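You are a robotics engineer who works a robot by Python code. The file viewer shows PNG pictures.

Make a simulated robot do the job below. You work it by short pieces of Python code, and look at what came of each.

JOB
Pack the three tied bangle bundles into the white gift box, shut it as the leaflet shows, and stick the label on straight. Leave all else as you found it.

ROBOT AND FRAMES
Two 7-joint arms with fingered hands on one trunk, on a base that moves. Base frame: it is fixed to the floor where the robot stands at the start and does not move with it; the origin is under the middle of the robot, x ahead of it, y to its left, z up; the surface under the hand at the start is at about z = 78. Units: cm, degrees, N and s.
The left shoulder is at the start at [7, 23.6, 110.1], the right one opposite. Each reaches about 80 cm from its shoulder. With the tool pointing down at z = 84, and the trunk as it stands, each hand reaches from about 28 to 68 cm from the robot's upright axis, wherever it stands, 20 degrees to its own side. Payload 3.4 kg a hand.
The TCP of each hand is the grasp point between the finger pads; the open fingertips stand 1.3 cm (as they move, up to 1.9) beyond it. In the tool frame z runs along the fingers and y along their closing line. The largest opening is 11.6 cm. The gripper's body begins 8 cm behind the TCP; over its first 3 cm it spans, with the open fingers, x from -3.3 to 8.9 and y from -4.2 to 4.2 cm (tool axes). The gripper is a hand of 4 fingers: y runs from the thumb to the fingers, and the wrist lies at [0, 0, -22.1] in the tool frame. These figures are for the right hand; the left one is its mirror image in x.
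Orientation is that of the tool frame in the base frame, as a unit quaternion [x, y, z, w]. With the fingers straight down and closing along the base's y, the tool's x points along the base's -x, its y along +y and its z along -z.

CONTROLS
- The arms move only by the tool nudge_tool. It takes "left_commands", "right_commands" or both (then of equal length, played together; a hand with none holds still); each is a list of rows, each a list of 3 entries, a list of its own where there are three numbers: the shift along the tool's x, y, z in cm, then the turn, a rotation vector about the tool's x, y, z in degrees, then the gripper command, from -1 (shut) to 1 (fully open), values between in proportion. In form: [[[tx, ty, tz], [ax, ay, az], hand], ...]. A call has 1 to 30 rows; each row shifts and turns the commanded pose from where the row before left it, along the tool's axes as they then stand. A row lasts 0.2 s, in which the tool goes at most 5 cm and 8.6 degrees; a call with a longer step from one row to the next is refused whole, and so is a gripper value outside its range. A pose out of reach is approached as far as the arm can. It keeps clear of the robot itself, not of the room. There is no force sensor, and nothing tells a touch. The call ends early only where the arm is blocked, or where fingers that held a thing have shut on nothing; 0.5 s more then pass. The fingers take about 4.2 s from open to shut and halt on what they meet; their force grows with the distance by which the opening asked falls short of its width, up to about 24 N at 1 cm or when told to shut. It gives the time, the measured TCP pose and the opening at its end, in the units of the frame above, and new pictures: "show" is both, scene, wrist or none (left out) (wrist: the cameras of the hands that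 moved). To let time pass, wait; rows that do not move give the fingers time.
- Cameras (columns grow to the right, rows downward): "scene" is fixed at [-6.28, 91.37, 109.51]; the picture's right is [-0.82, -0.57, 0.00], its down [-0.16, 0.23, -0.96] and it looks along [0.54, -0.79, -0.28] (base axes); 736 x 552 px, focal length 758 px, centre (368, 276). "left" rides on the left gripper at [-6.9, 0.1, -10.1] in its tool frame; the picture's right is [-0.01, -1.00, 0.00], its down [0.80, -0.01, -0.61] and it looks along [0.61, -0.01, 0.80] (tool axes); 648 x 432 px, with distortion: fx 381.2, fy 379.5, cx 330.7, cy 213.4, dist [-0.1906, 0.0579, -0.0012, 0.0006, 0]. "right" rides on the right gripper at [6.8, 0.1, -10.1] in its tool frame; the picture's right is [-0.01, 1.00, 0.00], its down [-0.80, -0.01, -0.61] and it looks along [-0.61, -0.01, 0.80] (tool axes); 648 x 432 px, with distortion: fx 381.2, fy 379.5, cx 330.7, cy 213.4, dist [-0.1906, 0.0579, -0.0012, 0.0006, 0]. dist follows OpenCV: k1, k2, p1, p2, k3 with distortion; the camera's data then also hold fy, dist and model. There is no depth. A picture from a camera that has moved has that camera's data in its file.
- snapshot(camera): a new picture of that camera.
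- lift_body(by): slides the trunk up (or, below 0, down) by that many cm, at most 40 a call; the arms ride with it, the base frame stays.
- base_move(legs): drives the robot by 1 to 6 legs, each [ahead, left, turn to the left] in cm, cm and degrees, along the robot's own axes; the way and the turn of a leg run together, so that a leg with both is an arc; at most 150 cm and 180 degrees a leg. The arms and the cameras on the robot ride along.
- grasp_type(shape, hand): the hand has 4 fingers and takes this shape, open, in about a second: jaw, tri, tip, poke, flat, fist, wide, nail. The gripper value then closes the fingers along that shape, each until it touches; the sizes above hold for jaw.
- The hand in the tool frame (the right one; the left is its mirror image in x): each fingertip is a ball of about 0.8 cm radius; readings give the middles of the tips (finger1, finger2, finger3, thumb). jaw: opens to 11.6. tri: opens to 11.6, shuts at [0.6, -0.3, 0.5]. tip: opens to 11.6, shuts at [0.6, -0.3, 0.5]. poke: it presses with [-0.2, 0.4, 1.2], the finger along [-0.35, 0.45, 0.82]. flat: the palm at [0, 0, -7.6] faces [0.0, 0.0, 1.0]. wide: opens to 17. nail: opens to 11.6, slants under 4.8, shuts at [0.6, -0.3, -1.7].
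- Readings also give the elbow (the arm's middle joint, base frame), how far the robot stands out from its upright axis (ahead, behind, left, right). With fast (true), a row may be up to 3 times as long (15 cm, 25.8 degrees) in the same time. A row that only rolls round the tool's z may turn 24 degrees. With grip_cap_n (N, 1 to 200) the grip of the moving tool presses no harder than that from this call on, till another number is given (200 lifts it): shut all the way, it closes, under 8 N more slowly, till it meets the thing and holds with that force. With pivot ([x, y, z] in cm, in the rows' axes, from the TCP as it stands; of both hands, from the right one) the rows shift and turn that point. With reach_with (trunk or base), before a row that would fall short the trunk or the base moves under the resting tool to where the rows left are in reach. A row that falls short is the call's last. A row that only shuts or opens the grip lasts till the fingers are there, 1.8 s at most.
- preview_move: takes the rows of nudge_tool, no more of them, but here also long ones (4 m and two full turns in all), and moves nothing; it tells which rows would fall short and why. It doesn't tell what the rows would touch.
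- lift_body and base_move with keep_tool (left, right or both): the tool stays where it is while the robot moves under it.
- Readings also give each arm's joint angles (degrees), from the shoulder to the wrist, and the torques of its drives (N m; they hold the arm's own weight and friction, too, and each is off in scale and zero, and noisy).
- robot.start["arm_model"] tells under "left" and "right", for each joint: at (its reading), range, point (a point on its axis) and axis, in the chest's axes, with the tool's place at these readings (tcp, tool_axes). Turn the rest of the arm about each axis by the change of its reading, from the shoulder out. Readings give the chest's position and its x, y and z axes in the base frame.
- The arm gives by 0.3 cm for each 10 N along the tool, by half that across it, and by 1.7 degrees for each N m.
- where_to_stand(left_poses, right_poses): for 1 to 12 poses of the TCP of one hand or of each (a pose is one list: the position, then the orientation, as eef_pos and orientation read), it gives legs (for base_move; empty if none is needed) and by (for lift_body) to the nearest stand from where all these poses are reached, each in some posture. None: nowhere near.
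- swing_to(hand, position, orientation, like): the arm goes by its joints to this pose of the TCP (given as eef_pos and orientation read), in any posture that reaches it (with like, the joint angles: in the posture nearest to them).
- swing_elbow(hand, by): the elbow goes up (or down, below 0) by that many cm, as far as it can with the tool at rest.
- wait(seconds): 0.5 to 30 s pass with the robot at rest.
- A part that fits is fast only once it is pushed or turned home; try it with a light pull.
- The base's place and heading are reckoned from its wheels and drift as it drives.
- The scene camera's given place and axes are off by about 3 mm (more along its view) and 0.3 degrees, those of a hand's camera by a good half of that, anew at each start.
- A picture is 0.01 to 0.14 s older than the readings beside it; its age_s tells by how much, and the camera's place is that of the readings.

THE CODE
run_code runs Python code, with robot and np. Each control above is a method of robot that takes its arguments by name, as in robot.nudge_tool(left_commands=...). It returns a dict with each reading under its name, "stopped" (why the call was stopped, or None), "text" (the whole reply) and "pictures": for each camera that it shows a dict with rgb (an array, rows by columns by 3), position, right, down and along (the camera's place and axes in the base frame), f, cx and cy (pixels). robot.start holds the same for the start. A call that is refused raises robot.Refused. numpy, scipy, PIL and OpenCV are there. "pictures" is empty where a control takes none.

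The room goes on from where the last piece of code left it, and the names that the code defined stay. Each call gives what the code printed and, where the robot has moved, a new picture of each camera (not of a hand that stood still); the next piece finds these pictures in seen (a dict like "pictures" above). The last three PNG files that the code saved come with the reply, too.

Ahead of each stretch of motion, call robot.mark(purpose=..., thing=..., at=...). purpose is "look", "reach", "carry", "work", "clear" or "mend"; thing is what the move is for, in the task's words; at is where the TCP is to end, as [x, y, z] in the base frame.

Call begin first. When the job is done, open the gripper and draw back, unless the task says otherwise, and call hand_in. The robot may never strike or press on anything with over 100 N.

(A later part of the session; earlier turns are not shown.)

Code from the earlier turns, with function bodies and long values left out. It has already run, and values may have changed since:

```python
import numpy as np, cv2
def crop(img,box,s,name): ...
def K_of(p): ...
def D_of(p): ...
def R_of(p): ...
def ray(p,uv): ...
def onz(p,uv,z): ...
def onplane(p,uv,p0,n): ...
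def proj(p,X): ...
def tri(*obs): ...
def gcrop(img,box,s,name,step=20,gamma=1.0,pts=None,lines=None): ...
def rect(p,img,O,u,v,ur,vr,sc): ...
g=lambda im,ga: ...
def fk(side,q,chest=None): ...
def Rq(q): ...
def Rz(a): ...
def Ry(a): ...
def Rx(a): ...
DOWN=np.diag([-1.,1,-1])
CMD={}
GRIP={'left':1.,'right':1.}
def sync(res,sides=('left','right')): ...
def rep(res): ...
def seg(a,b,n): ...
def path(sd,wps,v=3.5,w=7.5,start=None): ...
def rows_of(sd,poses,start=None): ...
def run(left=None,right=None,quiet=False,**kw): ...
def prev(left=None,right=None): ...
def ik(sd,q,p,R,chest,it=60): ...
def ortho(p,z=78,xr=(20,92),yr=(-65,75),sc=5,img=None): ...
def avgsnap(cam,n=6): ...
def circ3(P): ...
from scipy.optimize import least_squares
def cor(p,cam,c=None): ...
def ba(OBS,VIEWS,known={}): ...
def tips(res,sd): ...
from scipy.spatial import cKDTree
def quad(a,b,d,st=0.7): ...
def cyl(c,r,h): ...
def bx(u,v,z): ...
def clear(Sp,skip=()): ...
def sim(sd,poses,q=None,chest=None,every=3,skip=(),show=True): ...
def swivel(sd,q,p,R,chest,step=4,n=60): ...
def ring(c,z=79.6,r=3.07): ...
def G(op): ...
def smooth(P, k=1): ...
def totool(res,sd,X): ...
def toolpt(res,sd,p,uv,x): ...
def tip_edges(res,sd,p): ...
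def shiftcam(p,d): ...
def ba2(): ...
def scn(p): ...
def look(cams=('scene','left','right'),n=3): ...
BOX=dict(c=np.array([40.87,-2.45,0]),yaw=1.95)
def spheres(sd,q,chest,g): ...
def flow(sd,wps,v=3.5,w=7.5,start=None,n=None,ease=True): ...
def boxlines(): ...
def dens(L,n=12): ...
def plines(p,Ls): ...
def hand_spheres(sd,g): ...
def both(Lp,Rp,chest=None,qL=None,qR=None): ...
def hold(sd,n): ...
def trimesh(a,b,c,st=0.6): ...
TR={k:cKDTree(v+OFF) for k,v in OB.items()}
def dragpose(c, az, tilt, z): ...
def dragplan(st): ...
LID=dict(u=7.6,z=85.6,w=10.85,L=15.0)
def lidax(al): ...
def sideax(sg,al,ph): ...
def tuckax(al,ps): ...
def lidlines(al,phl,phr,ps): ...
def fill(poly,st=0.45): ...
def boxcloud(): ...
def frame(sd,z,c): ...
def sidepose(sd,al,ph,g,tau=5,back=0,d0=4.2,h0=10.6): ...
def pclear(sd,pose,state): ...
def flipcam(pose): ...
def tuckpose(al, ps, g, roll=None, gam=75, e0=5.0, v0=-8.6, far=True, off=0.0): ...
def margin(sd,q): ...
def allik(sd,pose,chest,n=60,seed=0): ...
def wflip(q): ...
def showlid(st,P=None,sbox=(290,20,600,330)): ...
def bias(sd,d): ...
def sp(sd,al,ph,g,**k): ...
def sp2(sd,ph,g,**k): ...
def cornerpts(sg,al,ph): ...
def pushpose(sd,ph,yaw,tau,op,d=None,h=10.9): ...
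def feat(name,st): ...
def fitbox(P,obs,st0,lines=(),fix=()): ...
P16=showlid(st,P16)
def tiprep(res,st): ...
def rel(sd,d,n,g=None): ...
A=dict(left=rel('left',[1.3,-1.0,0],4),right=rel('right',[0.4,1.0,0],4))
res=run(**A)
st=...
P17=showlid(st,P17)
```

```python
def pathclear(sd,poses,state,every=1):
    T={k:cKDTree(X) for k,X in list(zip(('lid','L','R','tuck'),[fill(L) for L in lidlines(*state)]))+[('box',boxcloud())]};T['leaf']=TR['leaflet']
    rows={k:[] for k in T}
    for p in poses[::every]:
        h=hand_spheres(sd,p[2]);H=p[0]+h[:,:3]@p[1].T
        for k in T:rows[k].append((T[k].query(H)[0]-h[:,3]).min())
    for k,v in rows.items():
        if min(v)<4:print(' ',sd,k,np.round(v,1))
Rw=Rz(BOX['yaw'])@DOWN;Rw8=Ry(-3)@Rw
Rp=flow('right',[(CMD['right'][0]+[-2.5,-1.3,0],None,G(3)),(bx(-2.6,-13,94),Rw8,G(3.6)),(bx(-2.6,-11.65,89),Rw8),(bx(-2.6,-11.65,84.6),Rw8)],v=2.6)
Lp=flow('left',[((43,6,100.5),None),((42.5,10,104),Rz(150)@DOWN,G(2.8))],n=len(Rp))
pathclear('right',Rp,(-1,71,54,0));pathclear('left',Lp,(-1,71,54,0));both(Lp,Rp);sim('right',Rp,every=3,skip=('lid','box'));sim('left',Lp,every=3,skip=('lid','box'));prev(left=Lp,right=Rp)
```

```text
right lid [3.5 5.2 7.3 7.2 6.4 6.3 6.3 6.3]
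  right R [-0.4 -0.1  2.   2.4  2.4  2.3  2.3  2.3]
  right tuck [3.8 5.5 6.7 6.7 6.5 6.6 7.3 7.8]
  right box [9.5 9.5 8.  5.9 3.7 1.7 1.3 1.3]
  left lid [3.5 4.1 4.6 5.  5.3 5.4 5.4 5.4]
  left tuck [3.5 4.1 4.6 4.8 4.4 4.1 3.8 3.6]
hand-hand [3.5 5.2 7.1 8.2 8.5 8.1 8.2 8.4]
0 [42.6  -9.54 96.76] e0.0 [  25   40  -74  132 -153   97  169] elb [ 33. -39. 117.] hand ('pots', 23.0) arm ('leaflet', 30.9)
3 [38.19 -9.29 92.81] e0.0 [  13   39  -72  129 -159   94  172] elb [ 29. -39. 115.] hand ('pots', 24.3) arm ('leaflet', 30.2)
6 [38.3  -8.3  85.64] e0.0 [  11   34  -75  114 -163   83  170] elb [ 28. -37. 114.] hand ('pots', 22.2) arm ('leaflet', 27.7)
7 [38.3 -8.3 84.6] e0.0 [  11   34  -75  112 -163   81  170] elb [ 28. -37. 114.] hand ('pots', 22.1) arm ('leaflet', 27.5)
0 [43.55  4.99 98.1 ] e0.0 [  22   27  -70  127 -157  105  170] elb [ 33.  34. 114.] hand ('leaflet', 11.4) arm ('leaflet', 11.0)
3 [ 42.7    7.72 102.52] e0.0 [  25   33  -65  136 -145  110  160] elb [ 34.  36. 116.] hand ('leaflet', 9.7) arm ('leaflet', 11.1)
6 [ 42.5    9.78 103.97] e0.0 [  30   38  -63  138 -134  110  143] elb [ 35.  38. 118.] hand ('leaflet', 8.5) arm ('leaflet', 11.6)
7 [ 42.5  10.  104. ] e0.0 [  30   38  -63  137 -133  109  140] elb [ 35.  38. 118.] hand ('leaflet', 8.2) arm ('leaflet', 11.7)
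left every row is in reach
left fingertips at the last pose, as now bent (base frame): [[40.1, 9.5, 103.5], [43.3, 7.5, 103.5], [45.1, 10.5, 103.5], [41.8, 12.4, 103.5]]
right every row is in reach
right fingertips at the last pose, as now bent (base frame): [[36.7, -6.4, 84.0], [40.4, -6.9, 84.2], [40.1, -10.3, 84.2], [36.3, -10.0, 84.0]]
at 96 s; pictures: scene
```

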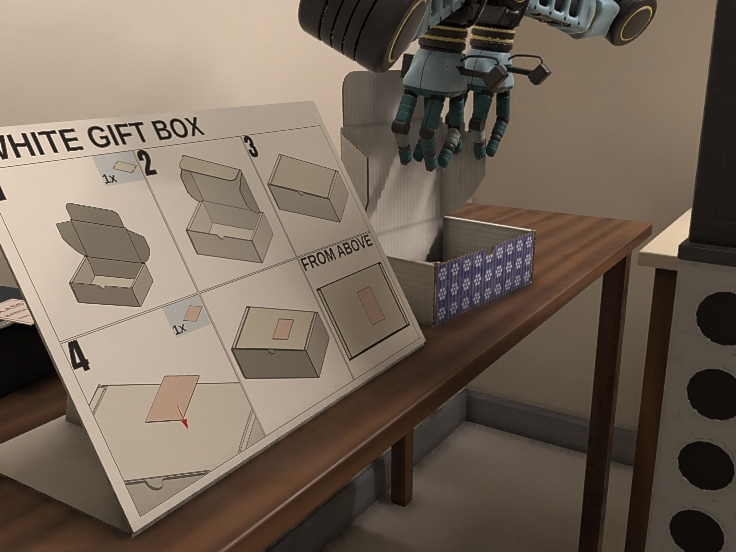

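```python
Rp=rel('right',[-0.4,-1.7,0],3,G(3.3))
Rp+=flow('right',[(CMD['right'][0]+[-4.2,-2.2,-0.5],None,G(3.6)),(bx(-2.6,-13,92.5),Rw8),(bx(-2.6,-11.65,88.5),Rw8),(bx(-2.6,-11.65,84.6),Rw8)],v=2.6,start=Rp[-1])
Lp=flow('left',[((43,6,100.5),None),((42.3,11,103.5),Rz(125)@DOWN,G(3.4))],n=len(Rp))
pathclear('right',Rp,(-1,71,54,0));pathclear('left',Lp,(-1,71,54,0));prev(left=Lp,right=Rp)
robot.mark(purpose='mend',thing='white gift box that slid toward the leaflet',at=list(Rp[-1][0]))
res=run(left=Lp,right=Rp)
P18=showlid((-1,71,54,0))
```

```text
right lid [2.7 2.8 2.9 4.1 6.1 7.2 7.2 6.5 6.3 6.3 6.3]
  right R [-0.   0.6  1.2  0.8  1.3  2.1  2.5  2.4  2.3  2.3  2.3]
  right tuck [3.  3.3 3.5 4.8 6.7 7.1 6.8 6.5 6.6 7.3 7.8]
  right box [9.6 9.5 9.5 9.5 9.2 8.  5.5 3.5 1.7 1.3 1.3]
  left lid [3.5 4.2 4.6 4.9 4.9 5.  5.1 5.1 5.1 5.  5. ]
  left tuck [3.5 4.1 4.6 4.8 4.4 4.  3.6 3.3 2.9 2.7 2.5]
left every row is in reach
left fingertips at the last pose, as now bent (base frame): [[39.9, 11.6, 103.0], [42.0, 8.4, 103.0], [44.9, 10.4, 103.0], [42.7, 13.5, 103.0]]
right every row is in reach
right fingertips at the last pose, as now bent (base frame): [[36.6, -6.4, 84.0], [40.4, -6.9, 84.2], [40.1, -10.3, 84.2], [36.3, -10.0, 84.0]]
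t 99.3 stopped None chest [15.9, -0.0, 137.15] base [15.78, 0.08, -0.1]
left [42.38, 11.06, 103.54] err [0.08 0.06 0.04] [0.   0.   0.33] open 3.27 q [38.1, 43.7, -70.7, 138.7, -128.7, 102.9, 119.3] elbow [36.74, 40.49, 120.46]
right [38.24, -8.19, 84.72] err [-0.06  0.11  0.12] [0.08 0.01 0.15] open 3.48 q [11.4, 34.3, -75.5, 112.6, -163.5, 81.2, 170.4] elbow [28.04, -36.75, 113.42]
at 99 s; pictures: scene, right, left, a.png, b.png, c.png
```

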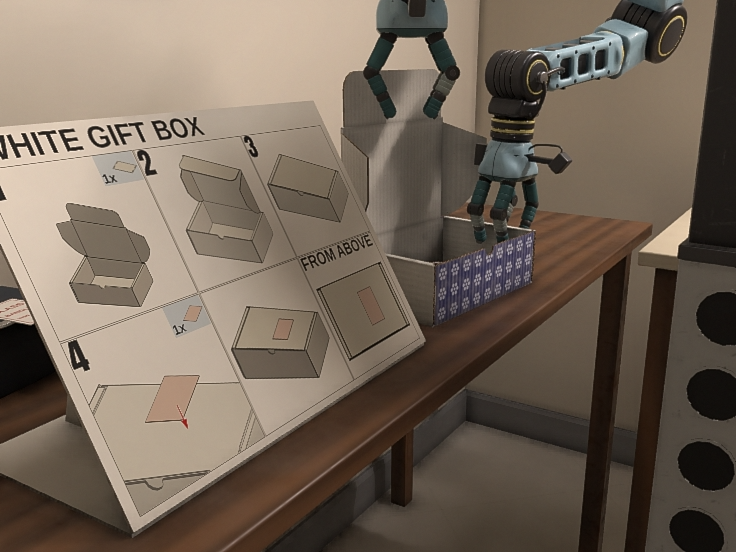

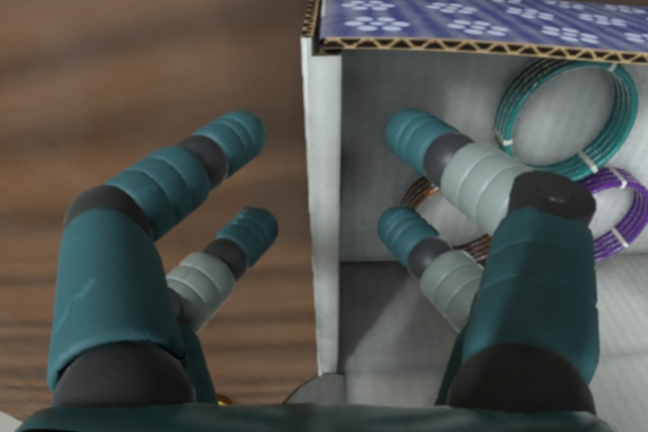

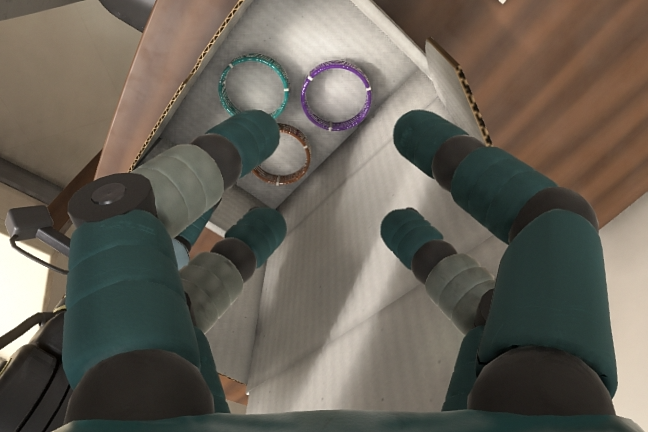

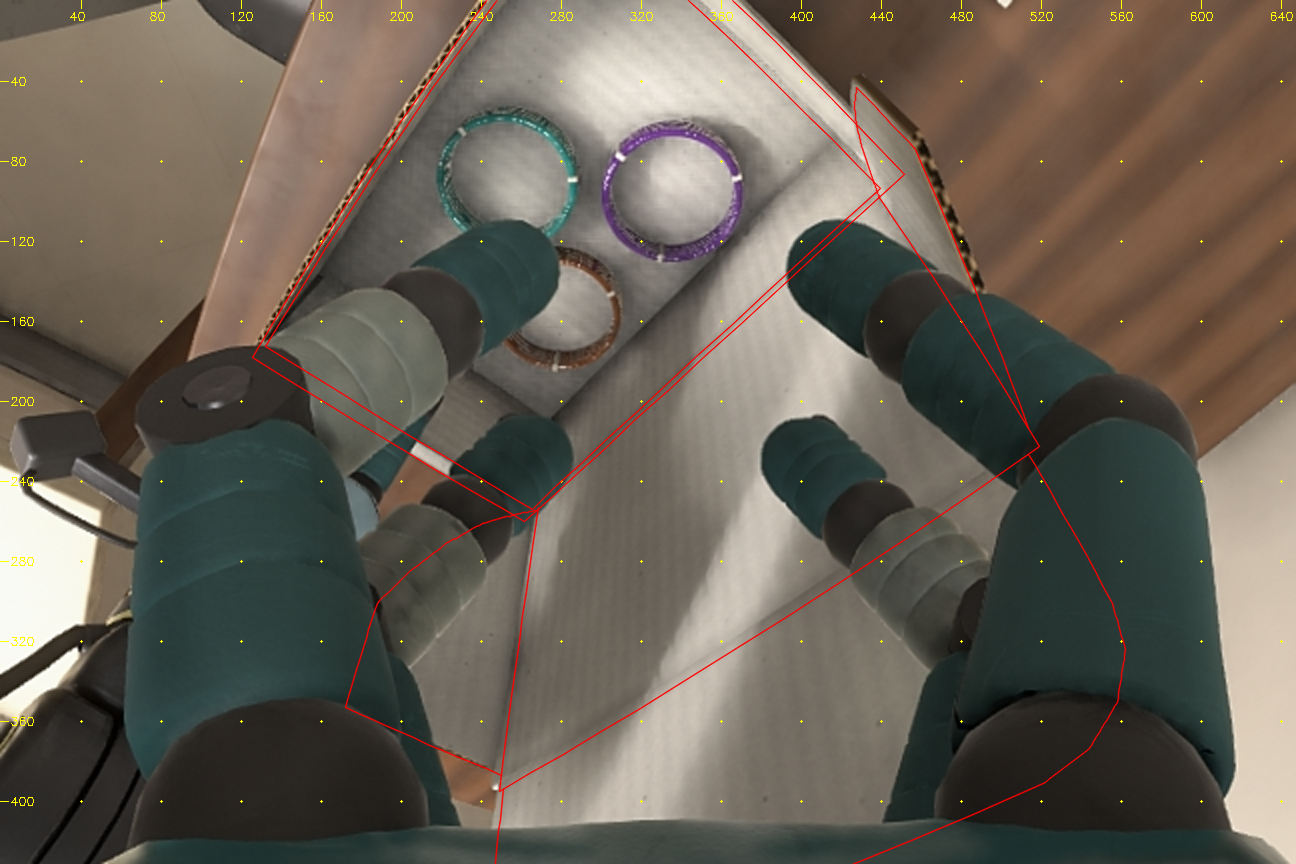

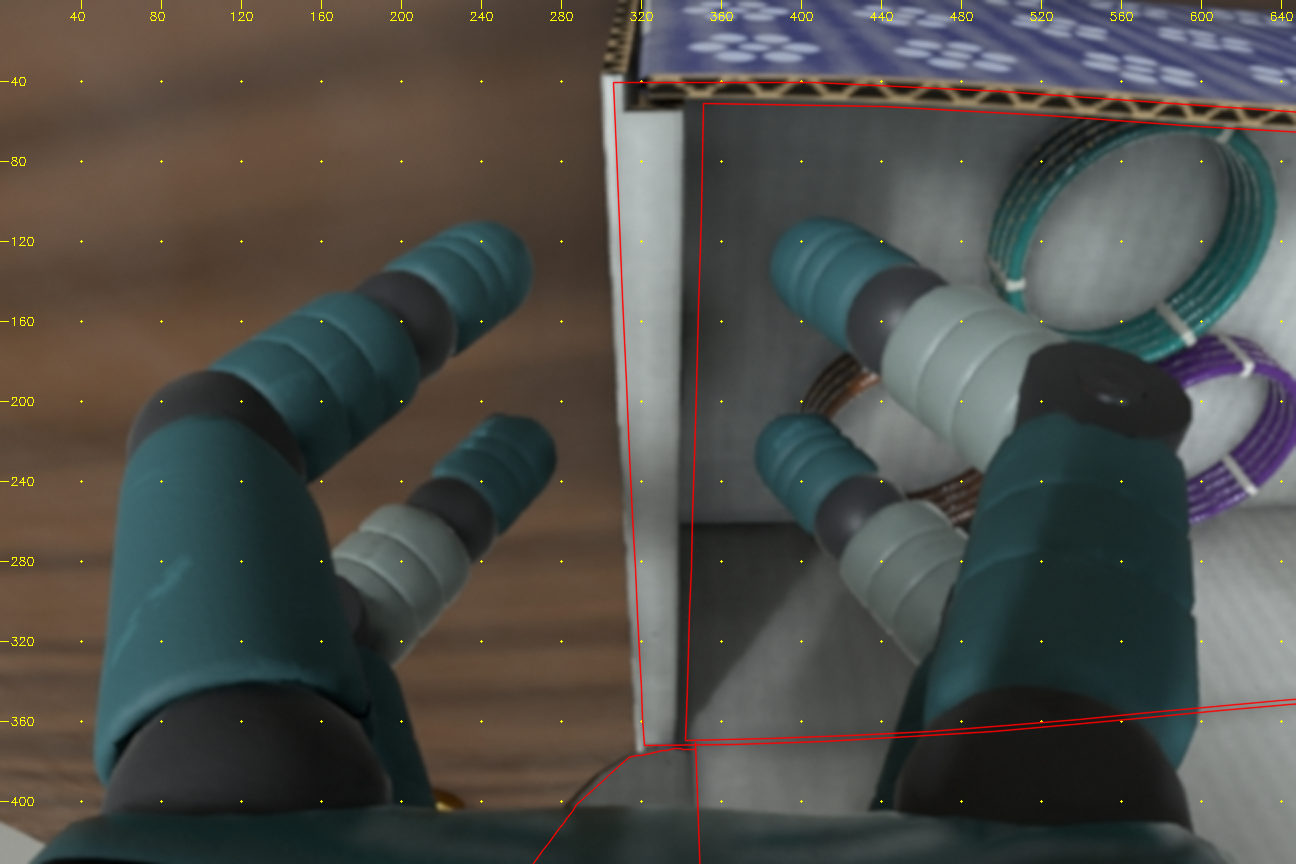

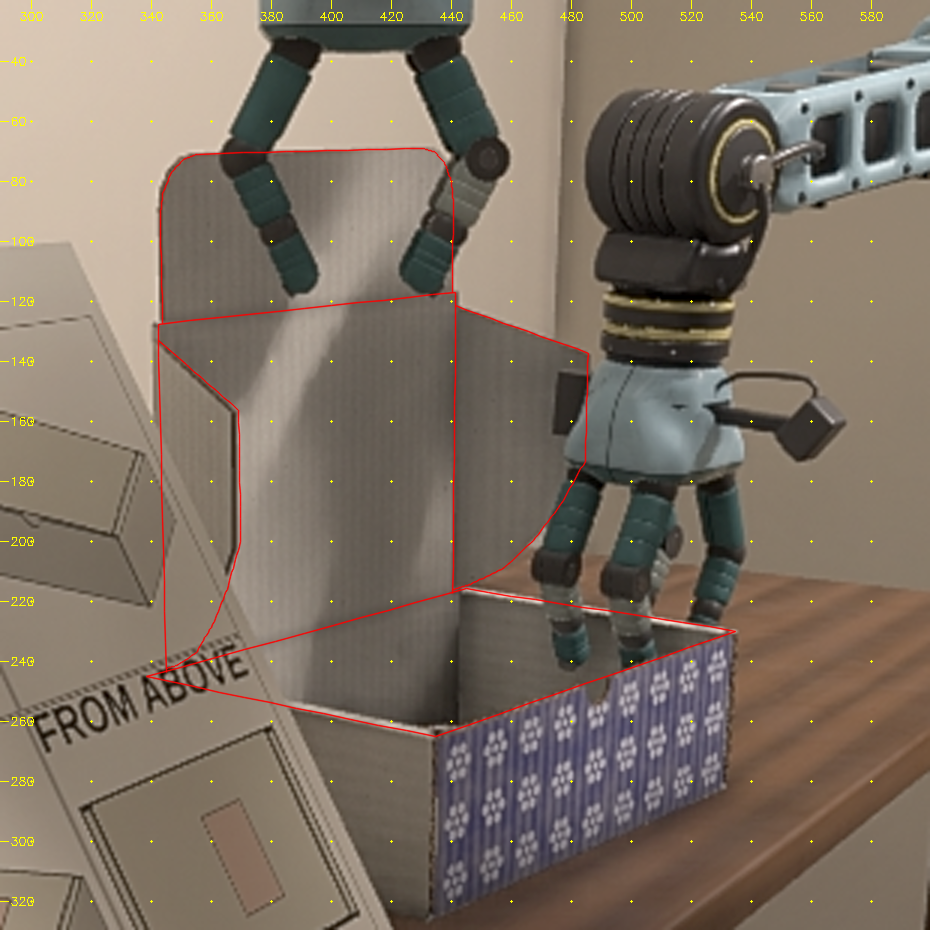

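```python
res=run(right=path('right',[(None,None,-1)]),grip_cap_n=7,quiet=True);print(res['right_opening'],res['right_fingertips'])
BOX['c']=np.array([42.0,-4.8,0]);BOX['yaw']=0.5
Rp=flow('right',[(bx(-2.6,-11.65,84.65),Ry(-3)@Rz(0.5)@DOWN,-1)],v=1.3)
robot.mark(purpose='mend',thing='white gift box back to its place',at=list(Rp[-1][0]))
res=run(right=Rp)
if res['stopped']: sync(res)
else: res=run(right=path('right',[(None,None,G(3.4))]))
P19=showlid((-1,71,54,0))
```

```text
0.58 [[1.83, 1.13, 0.48], [-1.95, 1.08, 0.5], [-1.88, -1.04, 0.47], [1.96, -0.96, 0.48]]
t 103.0 stopped None chest [15.92, -0.05, 137.15] base [15.78, 0.08, -0.1]
left [42.36, 11.05, 103.51] err [0.06 0.05 0.01] [0.   0.   0.33] open 3.27 q [38.0, 43.7, -70.8, 138.7, -128.7, 102.8, 119.4] elbow [36.74, 40.49, 120.46]
right [39.59, -16.5, 84.62] err [ 0.09 -0.03 -0.03] [0.24 0.02 0.08] open 0.55 q [12.7, 50.4, -74.2, 117.8, -157.1, 71.5, 161.1] elbow [27.77, -42.98, 118.12]
t 104.2 stopped None chest [15.91, -0.06, 137.15] base [15.78, 0.08, -0.1]
left [42.36, 11.04, 103.51] err [0.06 0.04 0.01] [0.   0.   0.33] open 3.27 q [38.0, 43.7, -70.8, 138.7, -128.7, 102.8, 119.3] elbow [36.74, 40.49, 120.46]
right [39.59, -16.48, 84.64] err [ 0.09 -0.01 -0.01] [0.24 0.02 0.08] open 3.3 q [12.7, 50.4, -74.2, 117.9, -157.1, 71.5, 161.2] elbow [27.77, -42.98, 118.12]
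at 104 s; pictures: scene, right, a.png, b.png, c.png
```

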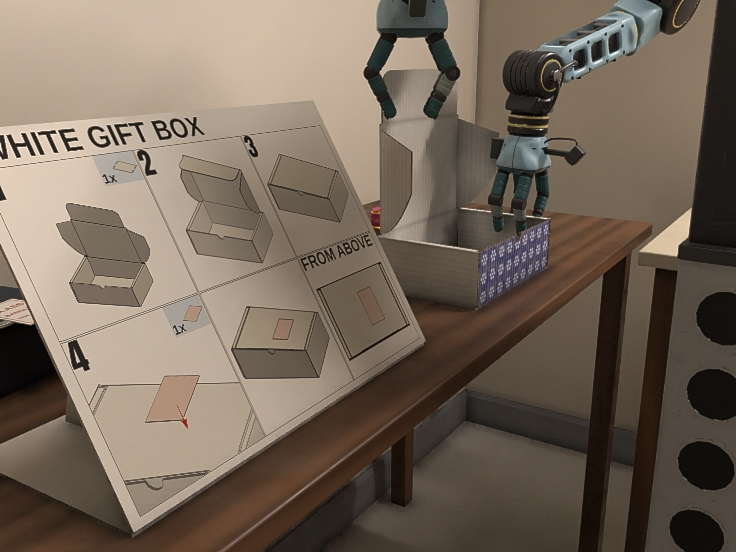

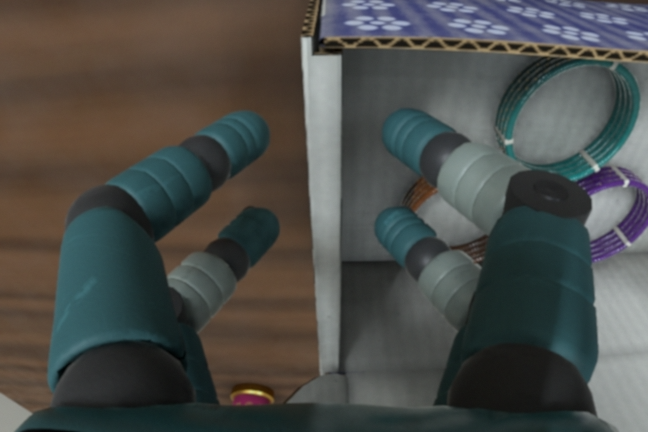

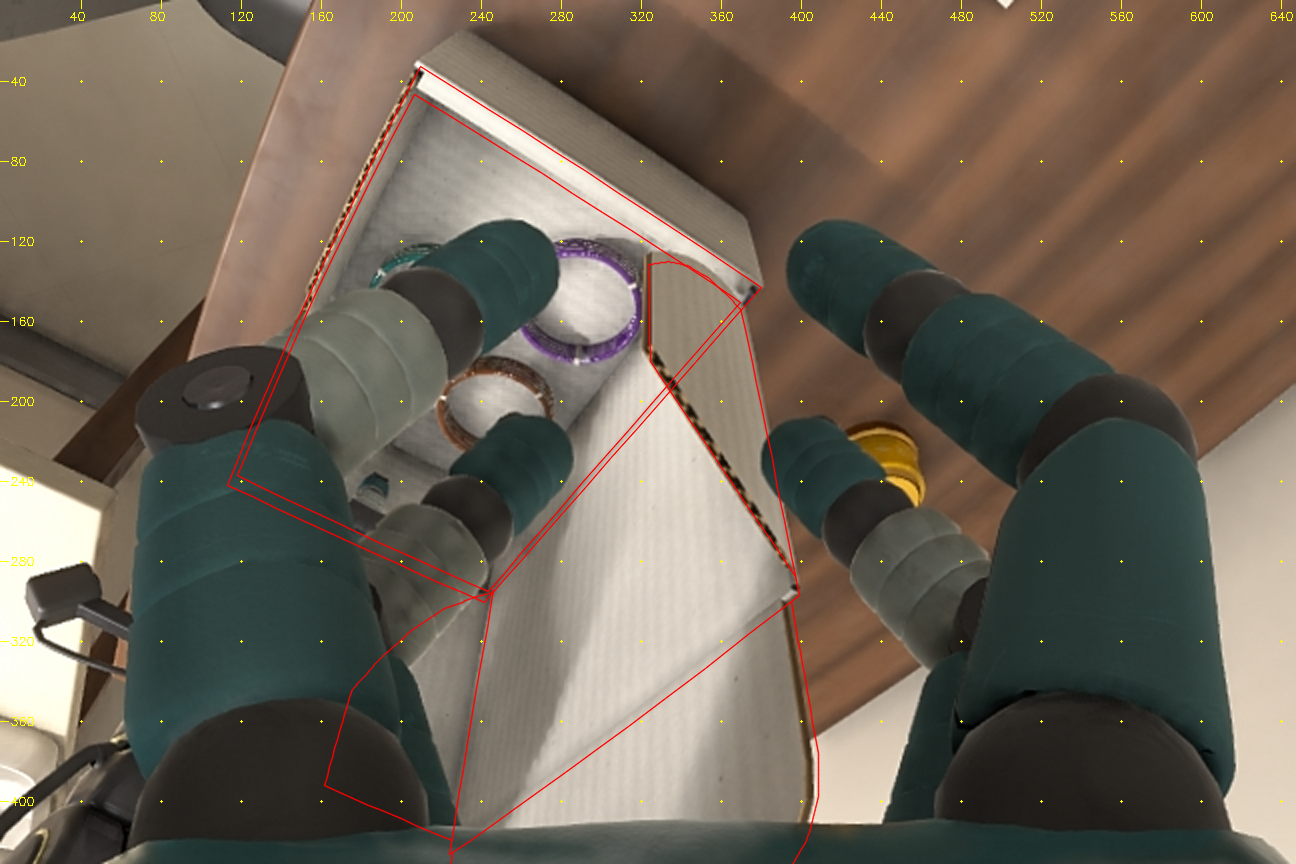

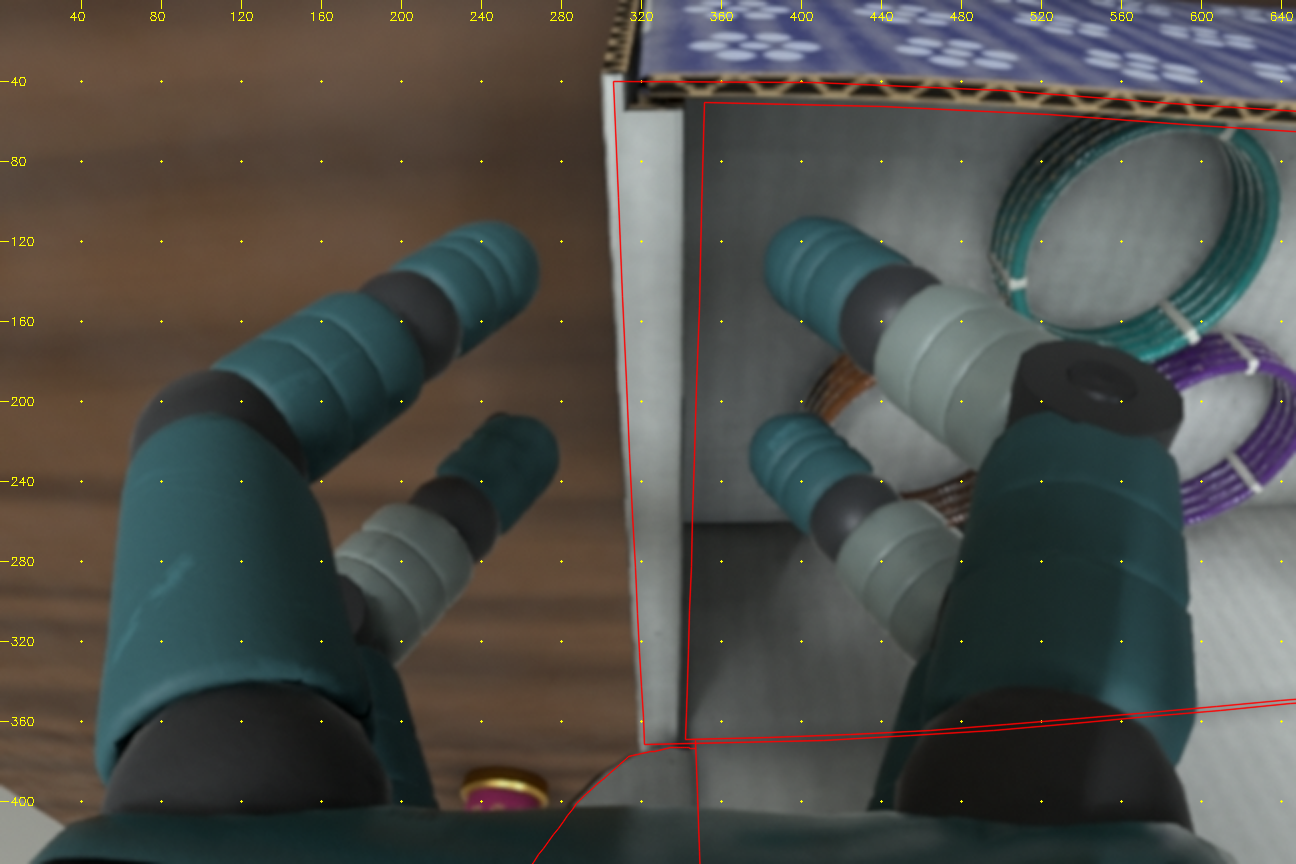

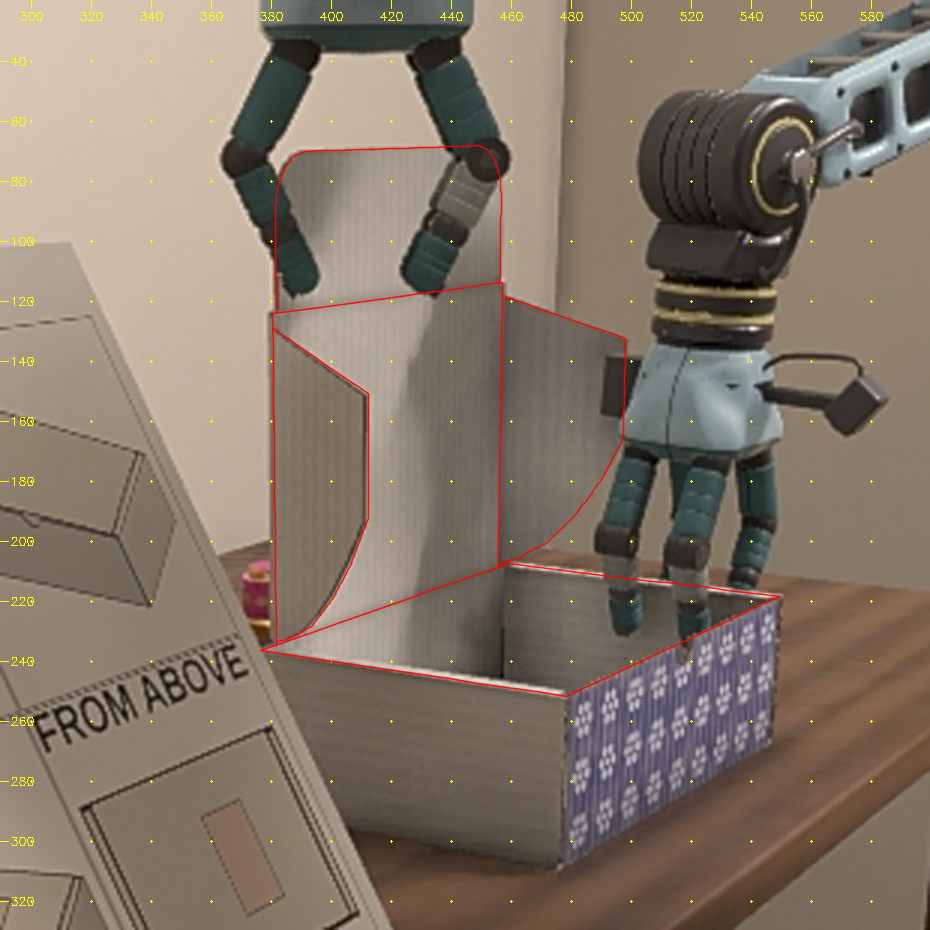

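```python
def clamp(sd,al,ph,d=3.3,hf=10.8,gap=0.1,rho=None,pitch=0,om=None,D=None,out=0):
    sg=1 if sd=='left' else -1;rho=rho or (20 if sg>0 else 25)
    C,eh,dd=sideax(sg,al,ph);m=sideax(sg,al,ph+90)[2];O,_,n,v=lidax(al);u=-lidax(0)[2];Z=np.array([0,0,1.])
    F=C+d*dd-0.82*m+hf*eh;pi=np.radians(pitch);w0=u*np.cos(pi)+Z*np.sin(pi);up=Z*np.cos(pi)-u*np.sin(pi)
    s_=((F-C)@n+0.93+gap)/(-(w0@n))
    o=np.arctan2((F-C)@(sg*v)+1.3,s_) if om is None else np.radians(om)
    w=w0*np.cos(o)-sg*v*np.sin(o);D=s_/np.cos(o) if D is None else D
    outw=sg*v*np.cos(o)+w0*np.sin(o);r_=np.radians(rho)
    z=-up*np.cos(r_)-outw*np.sin(r_);c=outw*np.cos(r_)-up*np.sin(r_)
    return F+w*D/2+1.9*c-0.5*z+out*sg*v,frame(sd,z,c),G(D-1.6)
def opn(g): return round(11.6*(g+1)/2,2)
PH={'left':110,'right':101};PH0={'left':71,'right':54}
for sd in PH:
    for al in (-1,20,40,58,64):
        p=clamp(sd,al,PH[sd]);print(sd,al,p[0],opn(p[2]),pclear(sd,p,(al,PH['left'],PH['right'],0)))
def closein(sd,fs):
    e=clamp(sd,-1,PH[sd]);om=np.degrees(np.arcsin(abs(e[1][:,1]@lidax(0)[3])))
    return [clamp(sd,-1,PH0[sd]-12+(PH[sd]-PH0[sd]+12)*f,d=3.3+0.65*np.radians(PH[sd]-PH0[sd])*(1-f),om=om,D=opn(e[2])+1.6) for f in fs]
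pre={sd:closein(sd,[0])[0] for sd in PH}
Rp=flow('right',[(CMD['right'][0]+[0,-0.2,3.5],None),((39.5,-23,92),Rz(25)@DOWN),((43,-28,95),Rx(12)@Rz(55)@DOWN),(pre['right'][0]+[-0.5,-4,0],pre['right'][1],pre['right'][2]),pre['right']],w=8.2)
Lp=flow('left',[((44.5,13.5,100.5),Rx(-8)@Rz(113)@DOWN),(pre['left'][0]+[0,0.8,1.5],pre['left'][1],pre['left'][2]),pre['left']],n=len(Rp))
pathclear('right',Rp,(-1,71,54,0));pathclear('left',Lp,(-1,71,54,0))
for sd,Pp in (('left',Lp),('right',Rp)):
    al_=Pp+closein(sd,np.linspace(0,1,7)[1:])+[clamp(sd,a,PH[sd]) for a in np.linspace(0,62,12)];sim(sd,al_,every=4,skip=('lid','box'));prev(**{sd:al_})
```

```text
left -1 [48.92  7.25 96.28] 2.91 {'lid': (0.2, 16), 'L': (0.0, 24), 'R': (19.5, 16), 'tuck': (1.3, 22), 'box': (8.9, 8), 'leaf': 2.7, 'table': 16.4}
left 20 [45.36  7.22 94.41] 3.19 {'lid': (0.3, 16), 'L': (0.0, 24), 'R': (19.5, 16), 'tuck': (1.6, 30), 'box': (6.9, 0), 'leaf': 1.9, 'table': 14.5}
left 40 [43.16  7.21 91.52] 4.24 {'lid': (0.2, 16), 'L': (0.0, 24), 'R': (19.5, 16), 'tuck': (1.1, 29), 'box': (4.1, 0), 'leaf': 1.8, 'table': 11.6}
left 58 [42.93  7.22 88.28] 6.78 {'lid': (0.3, 16), 'L': (0.0, 24), 'R': (19.5, 16), 'tuck': (0.9, 28), 'box': (1.0, 0), 'leaf': 1.5, 'table': 8.4}
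left 64 [43.52  7.23 87.12] 8.51 {'lid': (0.1, 27), 'L': (0.0, 24), 'R': (19.5, 16), 'tuck': (1.5, 28), 'box': (0.3, 0), 'leaf': 1.6, 'table': 7.2}
right -1 [ 49.32 -16.91  96.11] 3.07 {'lid': (0.2, 0), 'L': (18.8, 0), 'R': (0.0, 8), 'tuck': (2.0, 6), 'box': (8.7, 24), 'leaf': 35.8, 'table': 16.1}
right 20 [ 45.75 -16.95  94.24] 3.34 {'lid': (0.3, 0), 'L': (18.8, 0), 'R': (0.0, 8), 'tuck': (2.6, 14), 'box': (6.6, 16), 'leaf': 35.5, 'table': 14.2}
right 40 [ 43.53 -17.    91.34] 4.36 {'lid': (0.2, 0), 'L': (18.8, 0), 'R': (0.0, 8), 'tuck': (2.2, 13), 'box': (3.7, 16), 'leaf': 35.4, 'table': 11.3}
right 58 [ 43.26 -17.03  88.09] 6.88 {'lid': (0.3, 0), 'L': (18.8, 0), 'R': (0.0, 8), 'tuck': (1.8, 12), 'box': (0.7, 16), 'leaf': 35.7, 'table': 8.0}
right 64 [ 43.84 -17.04  86.93] 8.6 {'lid': (0.3, 0), 'L': (18.9, 0), 'R': (0.0, 8), 'tuck': (2.3, 12), 'box': (0.1, 16), 'leaf': 36.1, 'table': 6.9}
  right lid [ 6.3  6.4  6.5  7.4  8.5  9.9 11.1 11.4 11.4 11.1 10.4  9.5  8.6  7.6  6.6  5.4  3.4  2.3]
  right R [2.3 2.3 2.1 3.3 3.7 4.1 4.6 5.1 5.3 5.1 4.9 4.6 4.4 4.2 4.  3.7 2.  0.8]
  right box [ 1.2  2.   3.   4.3  5.8  7.5  9.3 10.7 11.6 11.9 12.2 12.3 12.2 11.8 11.5 11.1 10.5  9.8]
  left lid [6.  6.  6.1 6.2 6.1 5.8 5.4 5.1 4.7 4.4 4.  3.7 3.4 3.  2.7 2.2 1.8 1.5]
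  left L [4.6 4.  3.5 3.2 2.9 2.7 2.6 2.5 2.4 2.4 2.3 2.2 2.1 2.  1.8 1.6 1.1 0.8]
  left tuck [5.9 6.1 6.3 6.5 6.4 6.1 5.8 5.5 5.1 4.8 4.5 4.2 4.  3.7 3.5 3.3 3.4 3.5]
  left leaf [6.3 5.3 4.2 3.4 3.2 3.4 3.5 3.7 3.6 2.7 2.1 1.6 1.3 1.2 1.3 1.4 1.3 1.3]
0 [ 42.51  11.32 103.17] e0.0 [  38   45  -71  138 -129  101  116] elb [ 36.  41. 121.] hand ('leaflet', 6.3) arm ('leaflet', 13.5)
4 [ 44.43  13.5  100.56] e0.0 [  35   57  -69  136 -126   84   96] elb [ 33.  45. 124.] hand ('leaflet', 3.2) arm ('leaflet', 14.5)
8 [46.7  13.15 99.54] e0.0 [  36   57  -69  130 -122   76   78] elb [ 34.  45. 124.] hand ('leaflet', 3.6) arm ('leaflet', 12.5)
12 [48.82 12.16 98.88] e0.0 [  38   56  -69  124 -116   72   61] elb [ 34.  45. 124.] hand ('leaflet', 1.3) arm ('leaflet', 11.2)
16 [49.49 10.57 96.91] e0.0 [  38   52  -71  118 -114   68   47] elb [ 35.  43. 123.] hand ('leaflet', 1.3) arm ('leaflet', 9.2)
20 [48.86  8.76 96.28] e0.0 [  38   49  -72  117 -117   69   50] elb [ 36.  42. 122.] hand ('leaflet', 1.5) arm ('leaflet', 9.2)
24 [48.73  7.24 96.22] e0.0 [  38   46  -73  116 -118   69   52] elb [ 36.  41. 121.] hand ('leaflet', 2.6) arm ('leaflet', 9.5)
28 [45.    7.22 94.1 ] e0.0 [  33   48  -75  120 -125   66   56] elb [ 34.  42. 121.] hand ('leaflet', 1.8) arm ('leaflet', 8.1)
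32 [42.88  7.21 90.65] e0.0 [  28   48  -78  118 -132   61   60] elb [ 33.  42. 120.] hand ('leaflet', 1.7) arm ('leaflet', 6.3)
35 [43.27  7.23 87.5 ] e0.0 [  26   46  -79  112 -134   57   60] elb [ 32.  41. 118.] hand ('leaflet', 1.6) arm ('leaflet', 4.7)
left every row is in reach
left fingertips at the last pose, as now bent (base frame): [[41.1, 9.0, 86.4], [40.8, 5.5, 87.7], [45.7, 5.0, 87.7], [46.1, 8.6, 86.4]]
0 [ 39.5  -16.51  86.21] e0.0 [  13   51  -74  121 -156   74  162] elb [ 28. -43. 119.] hand ('pots', 24.2) arm ('pots', 33.9)
4 [ 39.5  -23.05  92.03] e0.0 [  20   70  -73  133 -142   71  133] elb [ 28. -48. 126.] hand ('pots', 25.6) arm ('pots', 36.6)
8 [ 42.95 -28.    94.98] e0.0 [  25   86  -70  129 -115   50   81] elb [ 25. -51. 134.] hand ('pots', 23.4) arm ('pots', 37.1)
12 [ 47.55 -26.78  95.85] e0.0 [ 30  80 -67 118 -96  54  36] elb [ 27. -50. 131.] hand ('pots', 20.3) arm ('pots', 34.3)
16 [ 50.65 -21.72  96.08] e0.0 [ 35  67 -66 109 -93  63  13] elb [ 31. -48. 127.] hand ('pots', 17.1) arm ('pots', 30.9)
20 [ 49.61 -18.64  96.1 ] e0.0 [ 35  64 -67 113 -97  63  20] elb [ 32. -47. 126.] hand ('pots', 18.4) arm ('pots', 31.0)
24 [ 49.13 -16.91  96.05] e0.0 [  35   62  -68  114 -100   63   23] elb [ 32. -47. 126.] hand ('pots', 19.1) arm ('pots', 31.0)
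28 [ 45.39 -16.96  93.92] e0.0 [  30   66  -70  118 -105   57   27] elb [ 30. -47. 126.] hand ('pots', 20.3) arm ('pots', 31.1)
32 [ 43.24 -17.01  90.47] e0.0 [  25   66  -73  117 -110   50   31] elb [ 29. -47. 125.] hand ('pots', 20.1) arm ('pots', 30.0)
35 [ 43.59 -17.03  87.32] e0.0 [  23   62  -74  111 -113   45   33] elb [ 29. -47. 124.] hand ('pots', 18.4) arm ('pots', 27.9)
right every row is in reach
right fingertips at the last pose, as now bent (base frame): [[41.4, -19.0, 86.1], [40.8, -15.6, 87.7], [45.8, -14.8, 87.7], [46.3, -18.2, 86.1]]
at 104 s; pictures: scene
```

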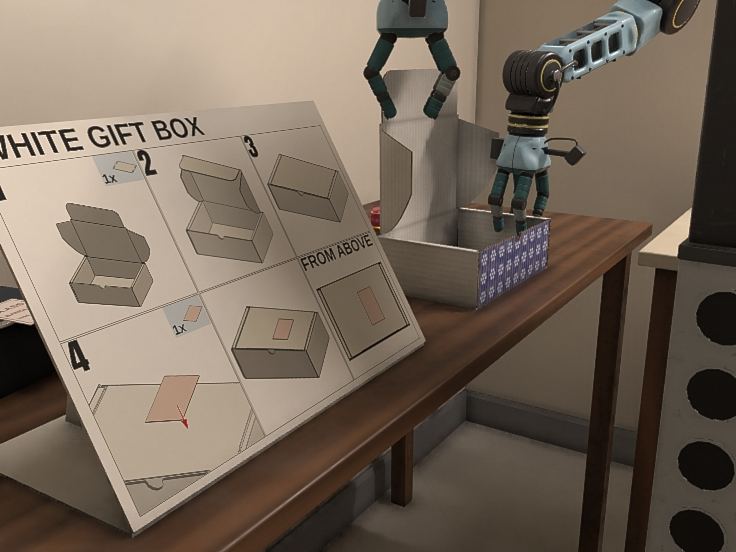

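```python
RHO={'left':14,'right':22}
def cl(sd,al,**k): return clamp(sd,al,PH[sd],rho=RHO[sd],pitch=max(0,al)/4,**k)
def closein(sd,fs):
    e=cl(sd,-1);om=np.degrees(np.arcsin(abs(e[1][:,1]@lidax(0)[3])))
    return [clamp(sd,-1,PH0[sd]-12+(PH[sd]-PH0[sd]+12)*f,d=3.3+0.65*np.radians(PH[sd]-PH0[sd])*(1-f),om=om,D=opn(e[2])+1.6,rho=RHO[sd]-11*(1-f)) for f in fs]
for al in (-1,20,40,58):
    p=cl('left',al);print(al,p[0],opn(p[2]),pclear('left',p,(al,110,101,0)))
pre={sd:closein(sd,[0])[0] for sd in PH}
Rp=flow('right',[(CMD['right'][0]+[0,-0.2,3.5],None),((40,-23,92),Rz(30)@DOWN),((44,-27,95),Rx(6)@Rz(65)@DOWN),(pre['right'][0]+[-0.7,-3,0],pre['right'][1],pre['right'][2]),pre['right']],w=8.2)
Lp=flow('left',[((45,13,100.5),Rz(108)@DOWN),(pre['left'][0]+[-0.3,1.0,1.2],pre['left'][1],pre['left'][2]),pre['left']],n=len(Rp))
pathclear('right',Rp,(-1,71,54,0));pathclear('left',Lp+closein('left',[.3,.6,1]),(-1,71,54,0));prev(left=Lp,right=Rp)
```

```text
-1 [48.92  7.25 96.48] 2.91 {'lid': (0.2, 16), 'L': (0.0, 24), 'R': (19.5, 16), 'tuck': (0.6, 23), 'box': (9.3, 8), 'leaf': 3.5, 'table': 16.7}
20 [45.29  7.22 94.85] 3.06 {'lid': (0.2, 16), 'L': (0.0, 24), 'R': (19.5, 16), 'tuck': (0.9, 35), 'box': (7.5, 8), 'leaf': 3.1, 'table': 14.9}
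40 [42.82  7.21 92.23] 3.58 {'lid': (0.3, 16), 'L': (0.0, 24), 'R': (19.5, 16), 'tuck': (0.8, 30), 'box': (4.8, 8), 'leaf': 3.9, 'table': 12.1}
58 [41.77  7.21 89.32] 4.55 {'lid': (0.2, 16), 'L': (0.0, 24), 'R': (19.5, 16), 'tuck': (0.5, 29), 'box': (2.1, 24), 'leaf': 4.0, 'table': 8.9}
  right lid [ 6.3  6.4  6.4  6.9  7.7  8.5  9.2  9.9 10.4 10.1  9.3  8.4  7.3  6.1  4.8  3.3  2.3]
  right R [2.3 2.2 1.9 2.6 3.4 3.6 3.7 4.  4.3 4.3 4.1 3.9 3.5 3.2 2.9 1.9 0.8]
  right tuck [7.  6.5 6.5 6.9 7.7 8.3 8.9 9.3 9.6 9.5 9.2 8.7 8.  7.1 5.9 4.4 3. ]
  right box [ 1.2  2.   2.8  3.9  5.1  6.5  7.8  9.2 10.3 10.9 11.3 11.6 11.5 11.2 10.8 10.4 10.2]
  left lid [5.9 5.8 5.7 5.6 5.5 5.3 5.  4.7 4.3 4.  3.7 3.3 3.  2.6 2.3 1.8 1.5 0.6 0.2 0.2]
  left L [ 4.6  4.1  3.4  3.   2.7  2.4  2.2  2.1  2.1  2.   2.   1.9  1.8  1.8  1.7  1.1  0.7 -0.2 -0.5  0.2]
  left tuck [5.8 5.8 5.9 5.8 5.8 5.5 5.2 4.9 4.6 4.4 4.1 3.8 3.4 3.  2.6 2.1 1.4 1.3 0.9 0.6]
  left leaf [6.4 5.8 5.1 4.6 4.4 4.6 4.9 5.3 5.4 4.8 4.4 4.1 3.9 3.8 3.8 3.7 3.7 3.4 3.3 3.5]
left every row is in reach
left fingertips at the last pose, as now bent (base frame): [[47.5, 12.5, 96.3], [46.8, 8.8, 96.5], [51.7, 7.8, 96.5], [52.4, 11.5, 96.3]]
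right every row is in reach
right fingertips at the last pose, as now bent (base frame): [[49.1, -22.7, 95.7], [47.9, -19.2, 96.4], [52.6, -17.5, 96.4], [53.8, -21.1, 95.7]]
at 104 s; pictures: scene
```

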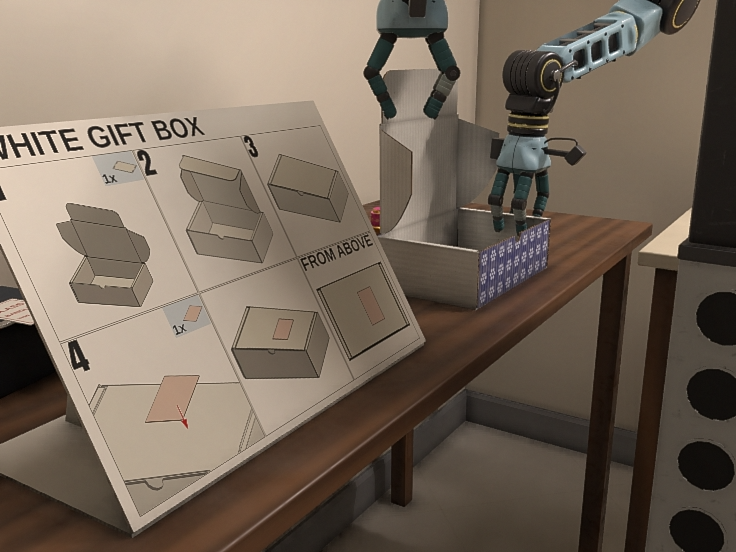

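```python
RHO['left']=16;pre={sd:closein(sd,[0])[0] for sd in PH}
Lp=flow('left',[((45,13,100.5),Rz(108)@DOWN),(pre['left'][0]+[-0.3,1.0,1.2],pre['left'][1],pre['left'][2]),pre['left']],n=len(Rp))
robot.mark(purpose='reach',thing='side flaps of the gift box lid',at=list(pre['left'][0]))
res=run(left=Lp,right=Rp)
if not res['stopped']:
    robot.mark(purpose='work',thing='side flaps of the gift box lid',at=list(cl('left',-1)[0]))
    res=run(**{sd:closein(sd,np.linspace(0,1,8)[1:]) for sd in PH})
if res['stopped']:sync(res)
P20=showlid((-1,110,101,0))
```

```text
t 109.1 stopped None chest [15.97, 0.02, 137.08] base [15.78, 0.08, -0.1]
left [49.69, 10.17, 96.75] err [ 0.21 -0.05 -0.03] [ 0.18 -0.12 -0.14] open 2.84 q [43.4, 43.1, -76.8, 118.5, -126.3, 83.8, 60.4] elbow [38.53, 40.42, 122.01]
right [50.91, -20.36, 96.44] err [ 0.11 -0.22 -0.12] [0.19 0.   0.04] open 3.01 q [38.6, 62.7, -69.1, 117.9, -112.4, 71.6, 32.8] elbow [32.7, -46.33, 126.2]
t 110.9 stopped None chest [15.98, 0.01, 137.08] base [15.78, 0.08, -0.1]
left [49.18, 7.35, 96.37] err [ 0.26  0.1  -0.04] [ 0.03 -0.37  0.2 ] open 2.92 q [39.8, 44.4, -74.1, 117.5, -121.8, 73.6, 56.2] elbow [37.16, 40.69, 121.17]
right [49.56, -16.99, 96.23] err [ 0.23 -0.07  0.02] [-0.07  0.28  0.02] open 3.05 q [35.6, 62.0, -67.7, 115.7, -103.4, 65.3, 27.1] elbow [32.6, -46.46, 125.56]
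at 111 s; pictures: scene, right, left, a.png, b.png, c.png
```

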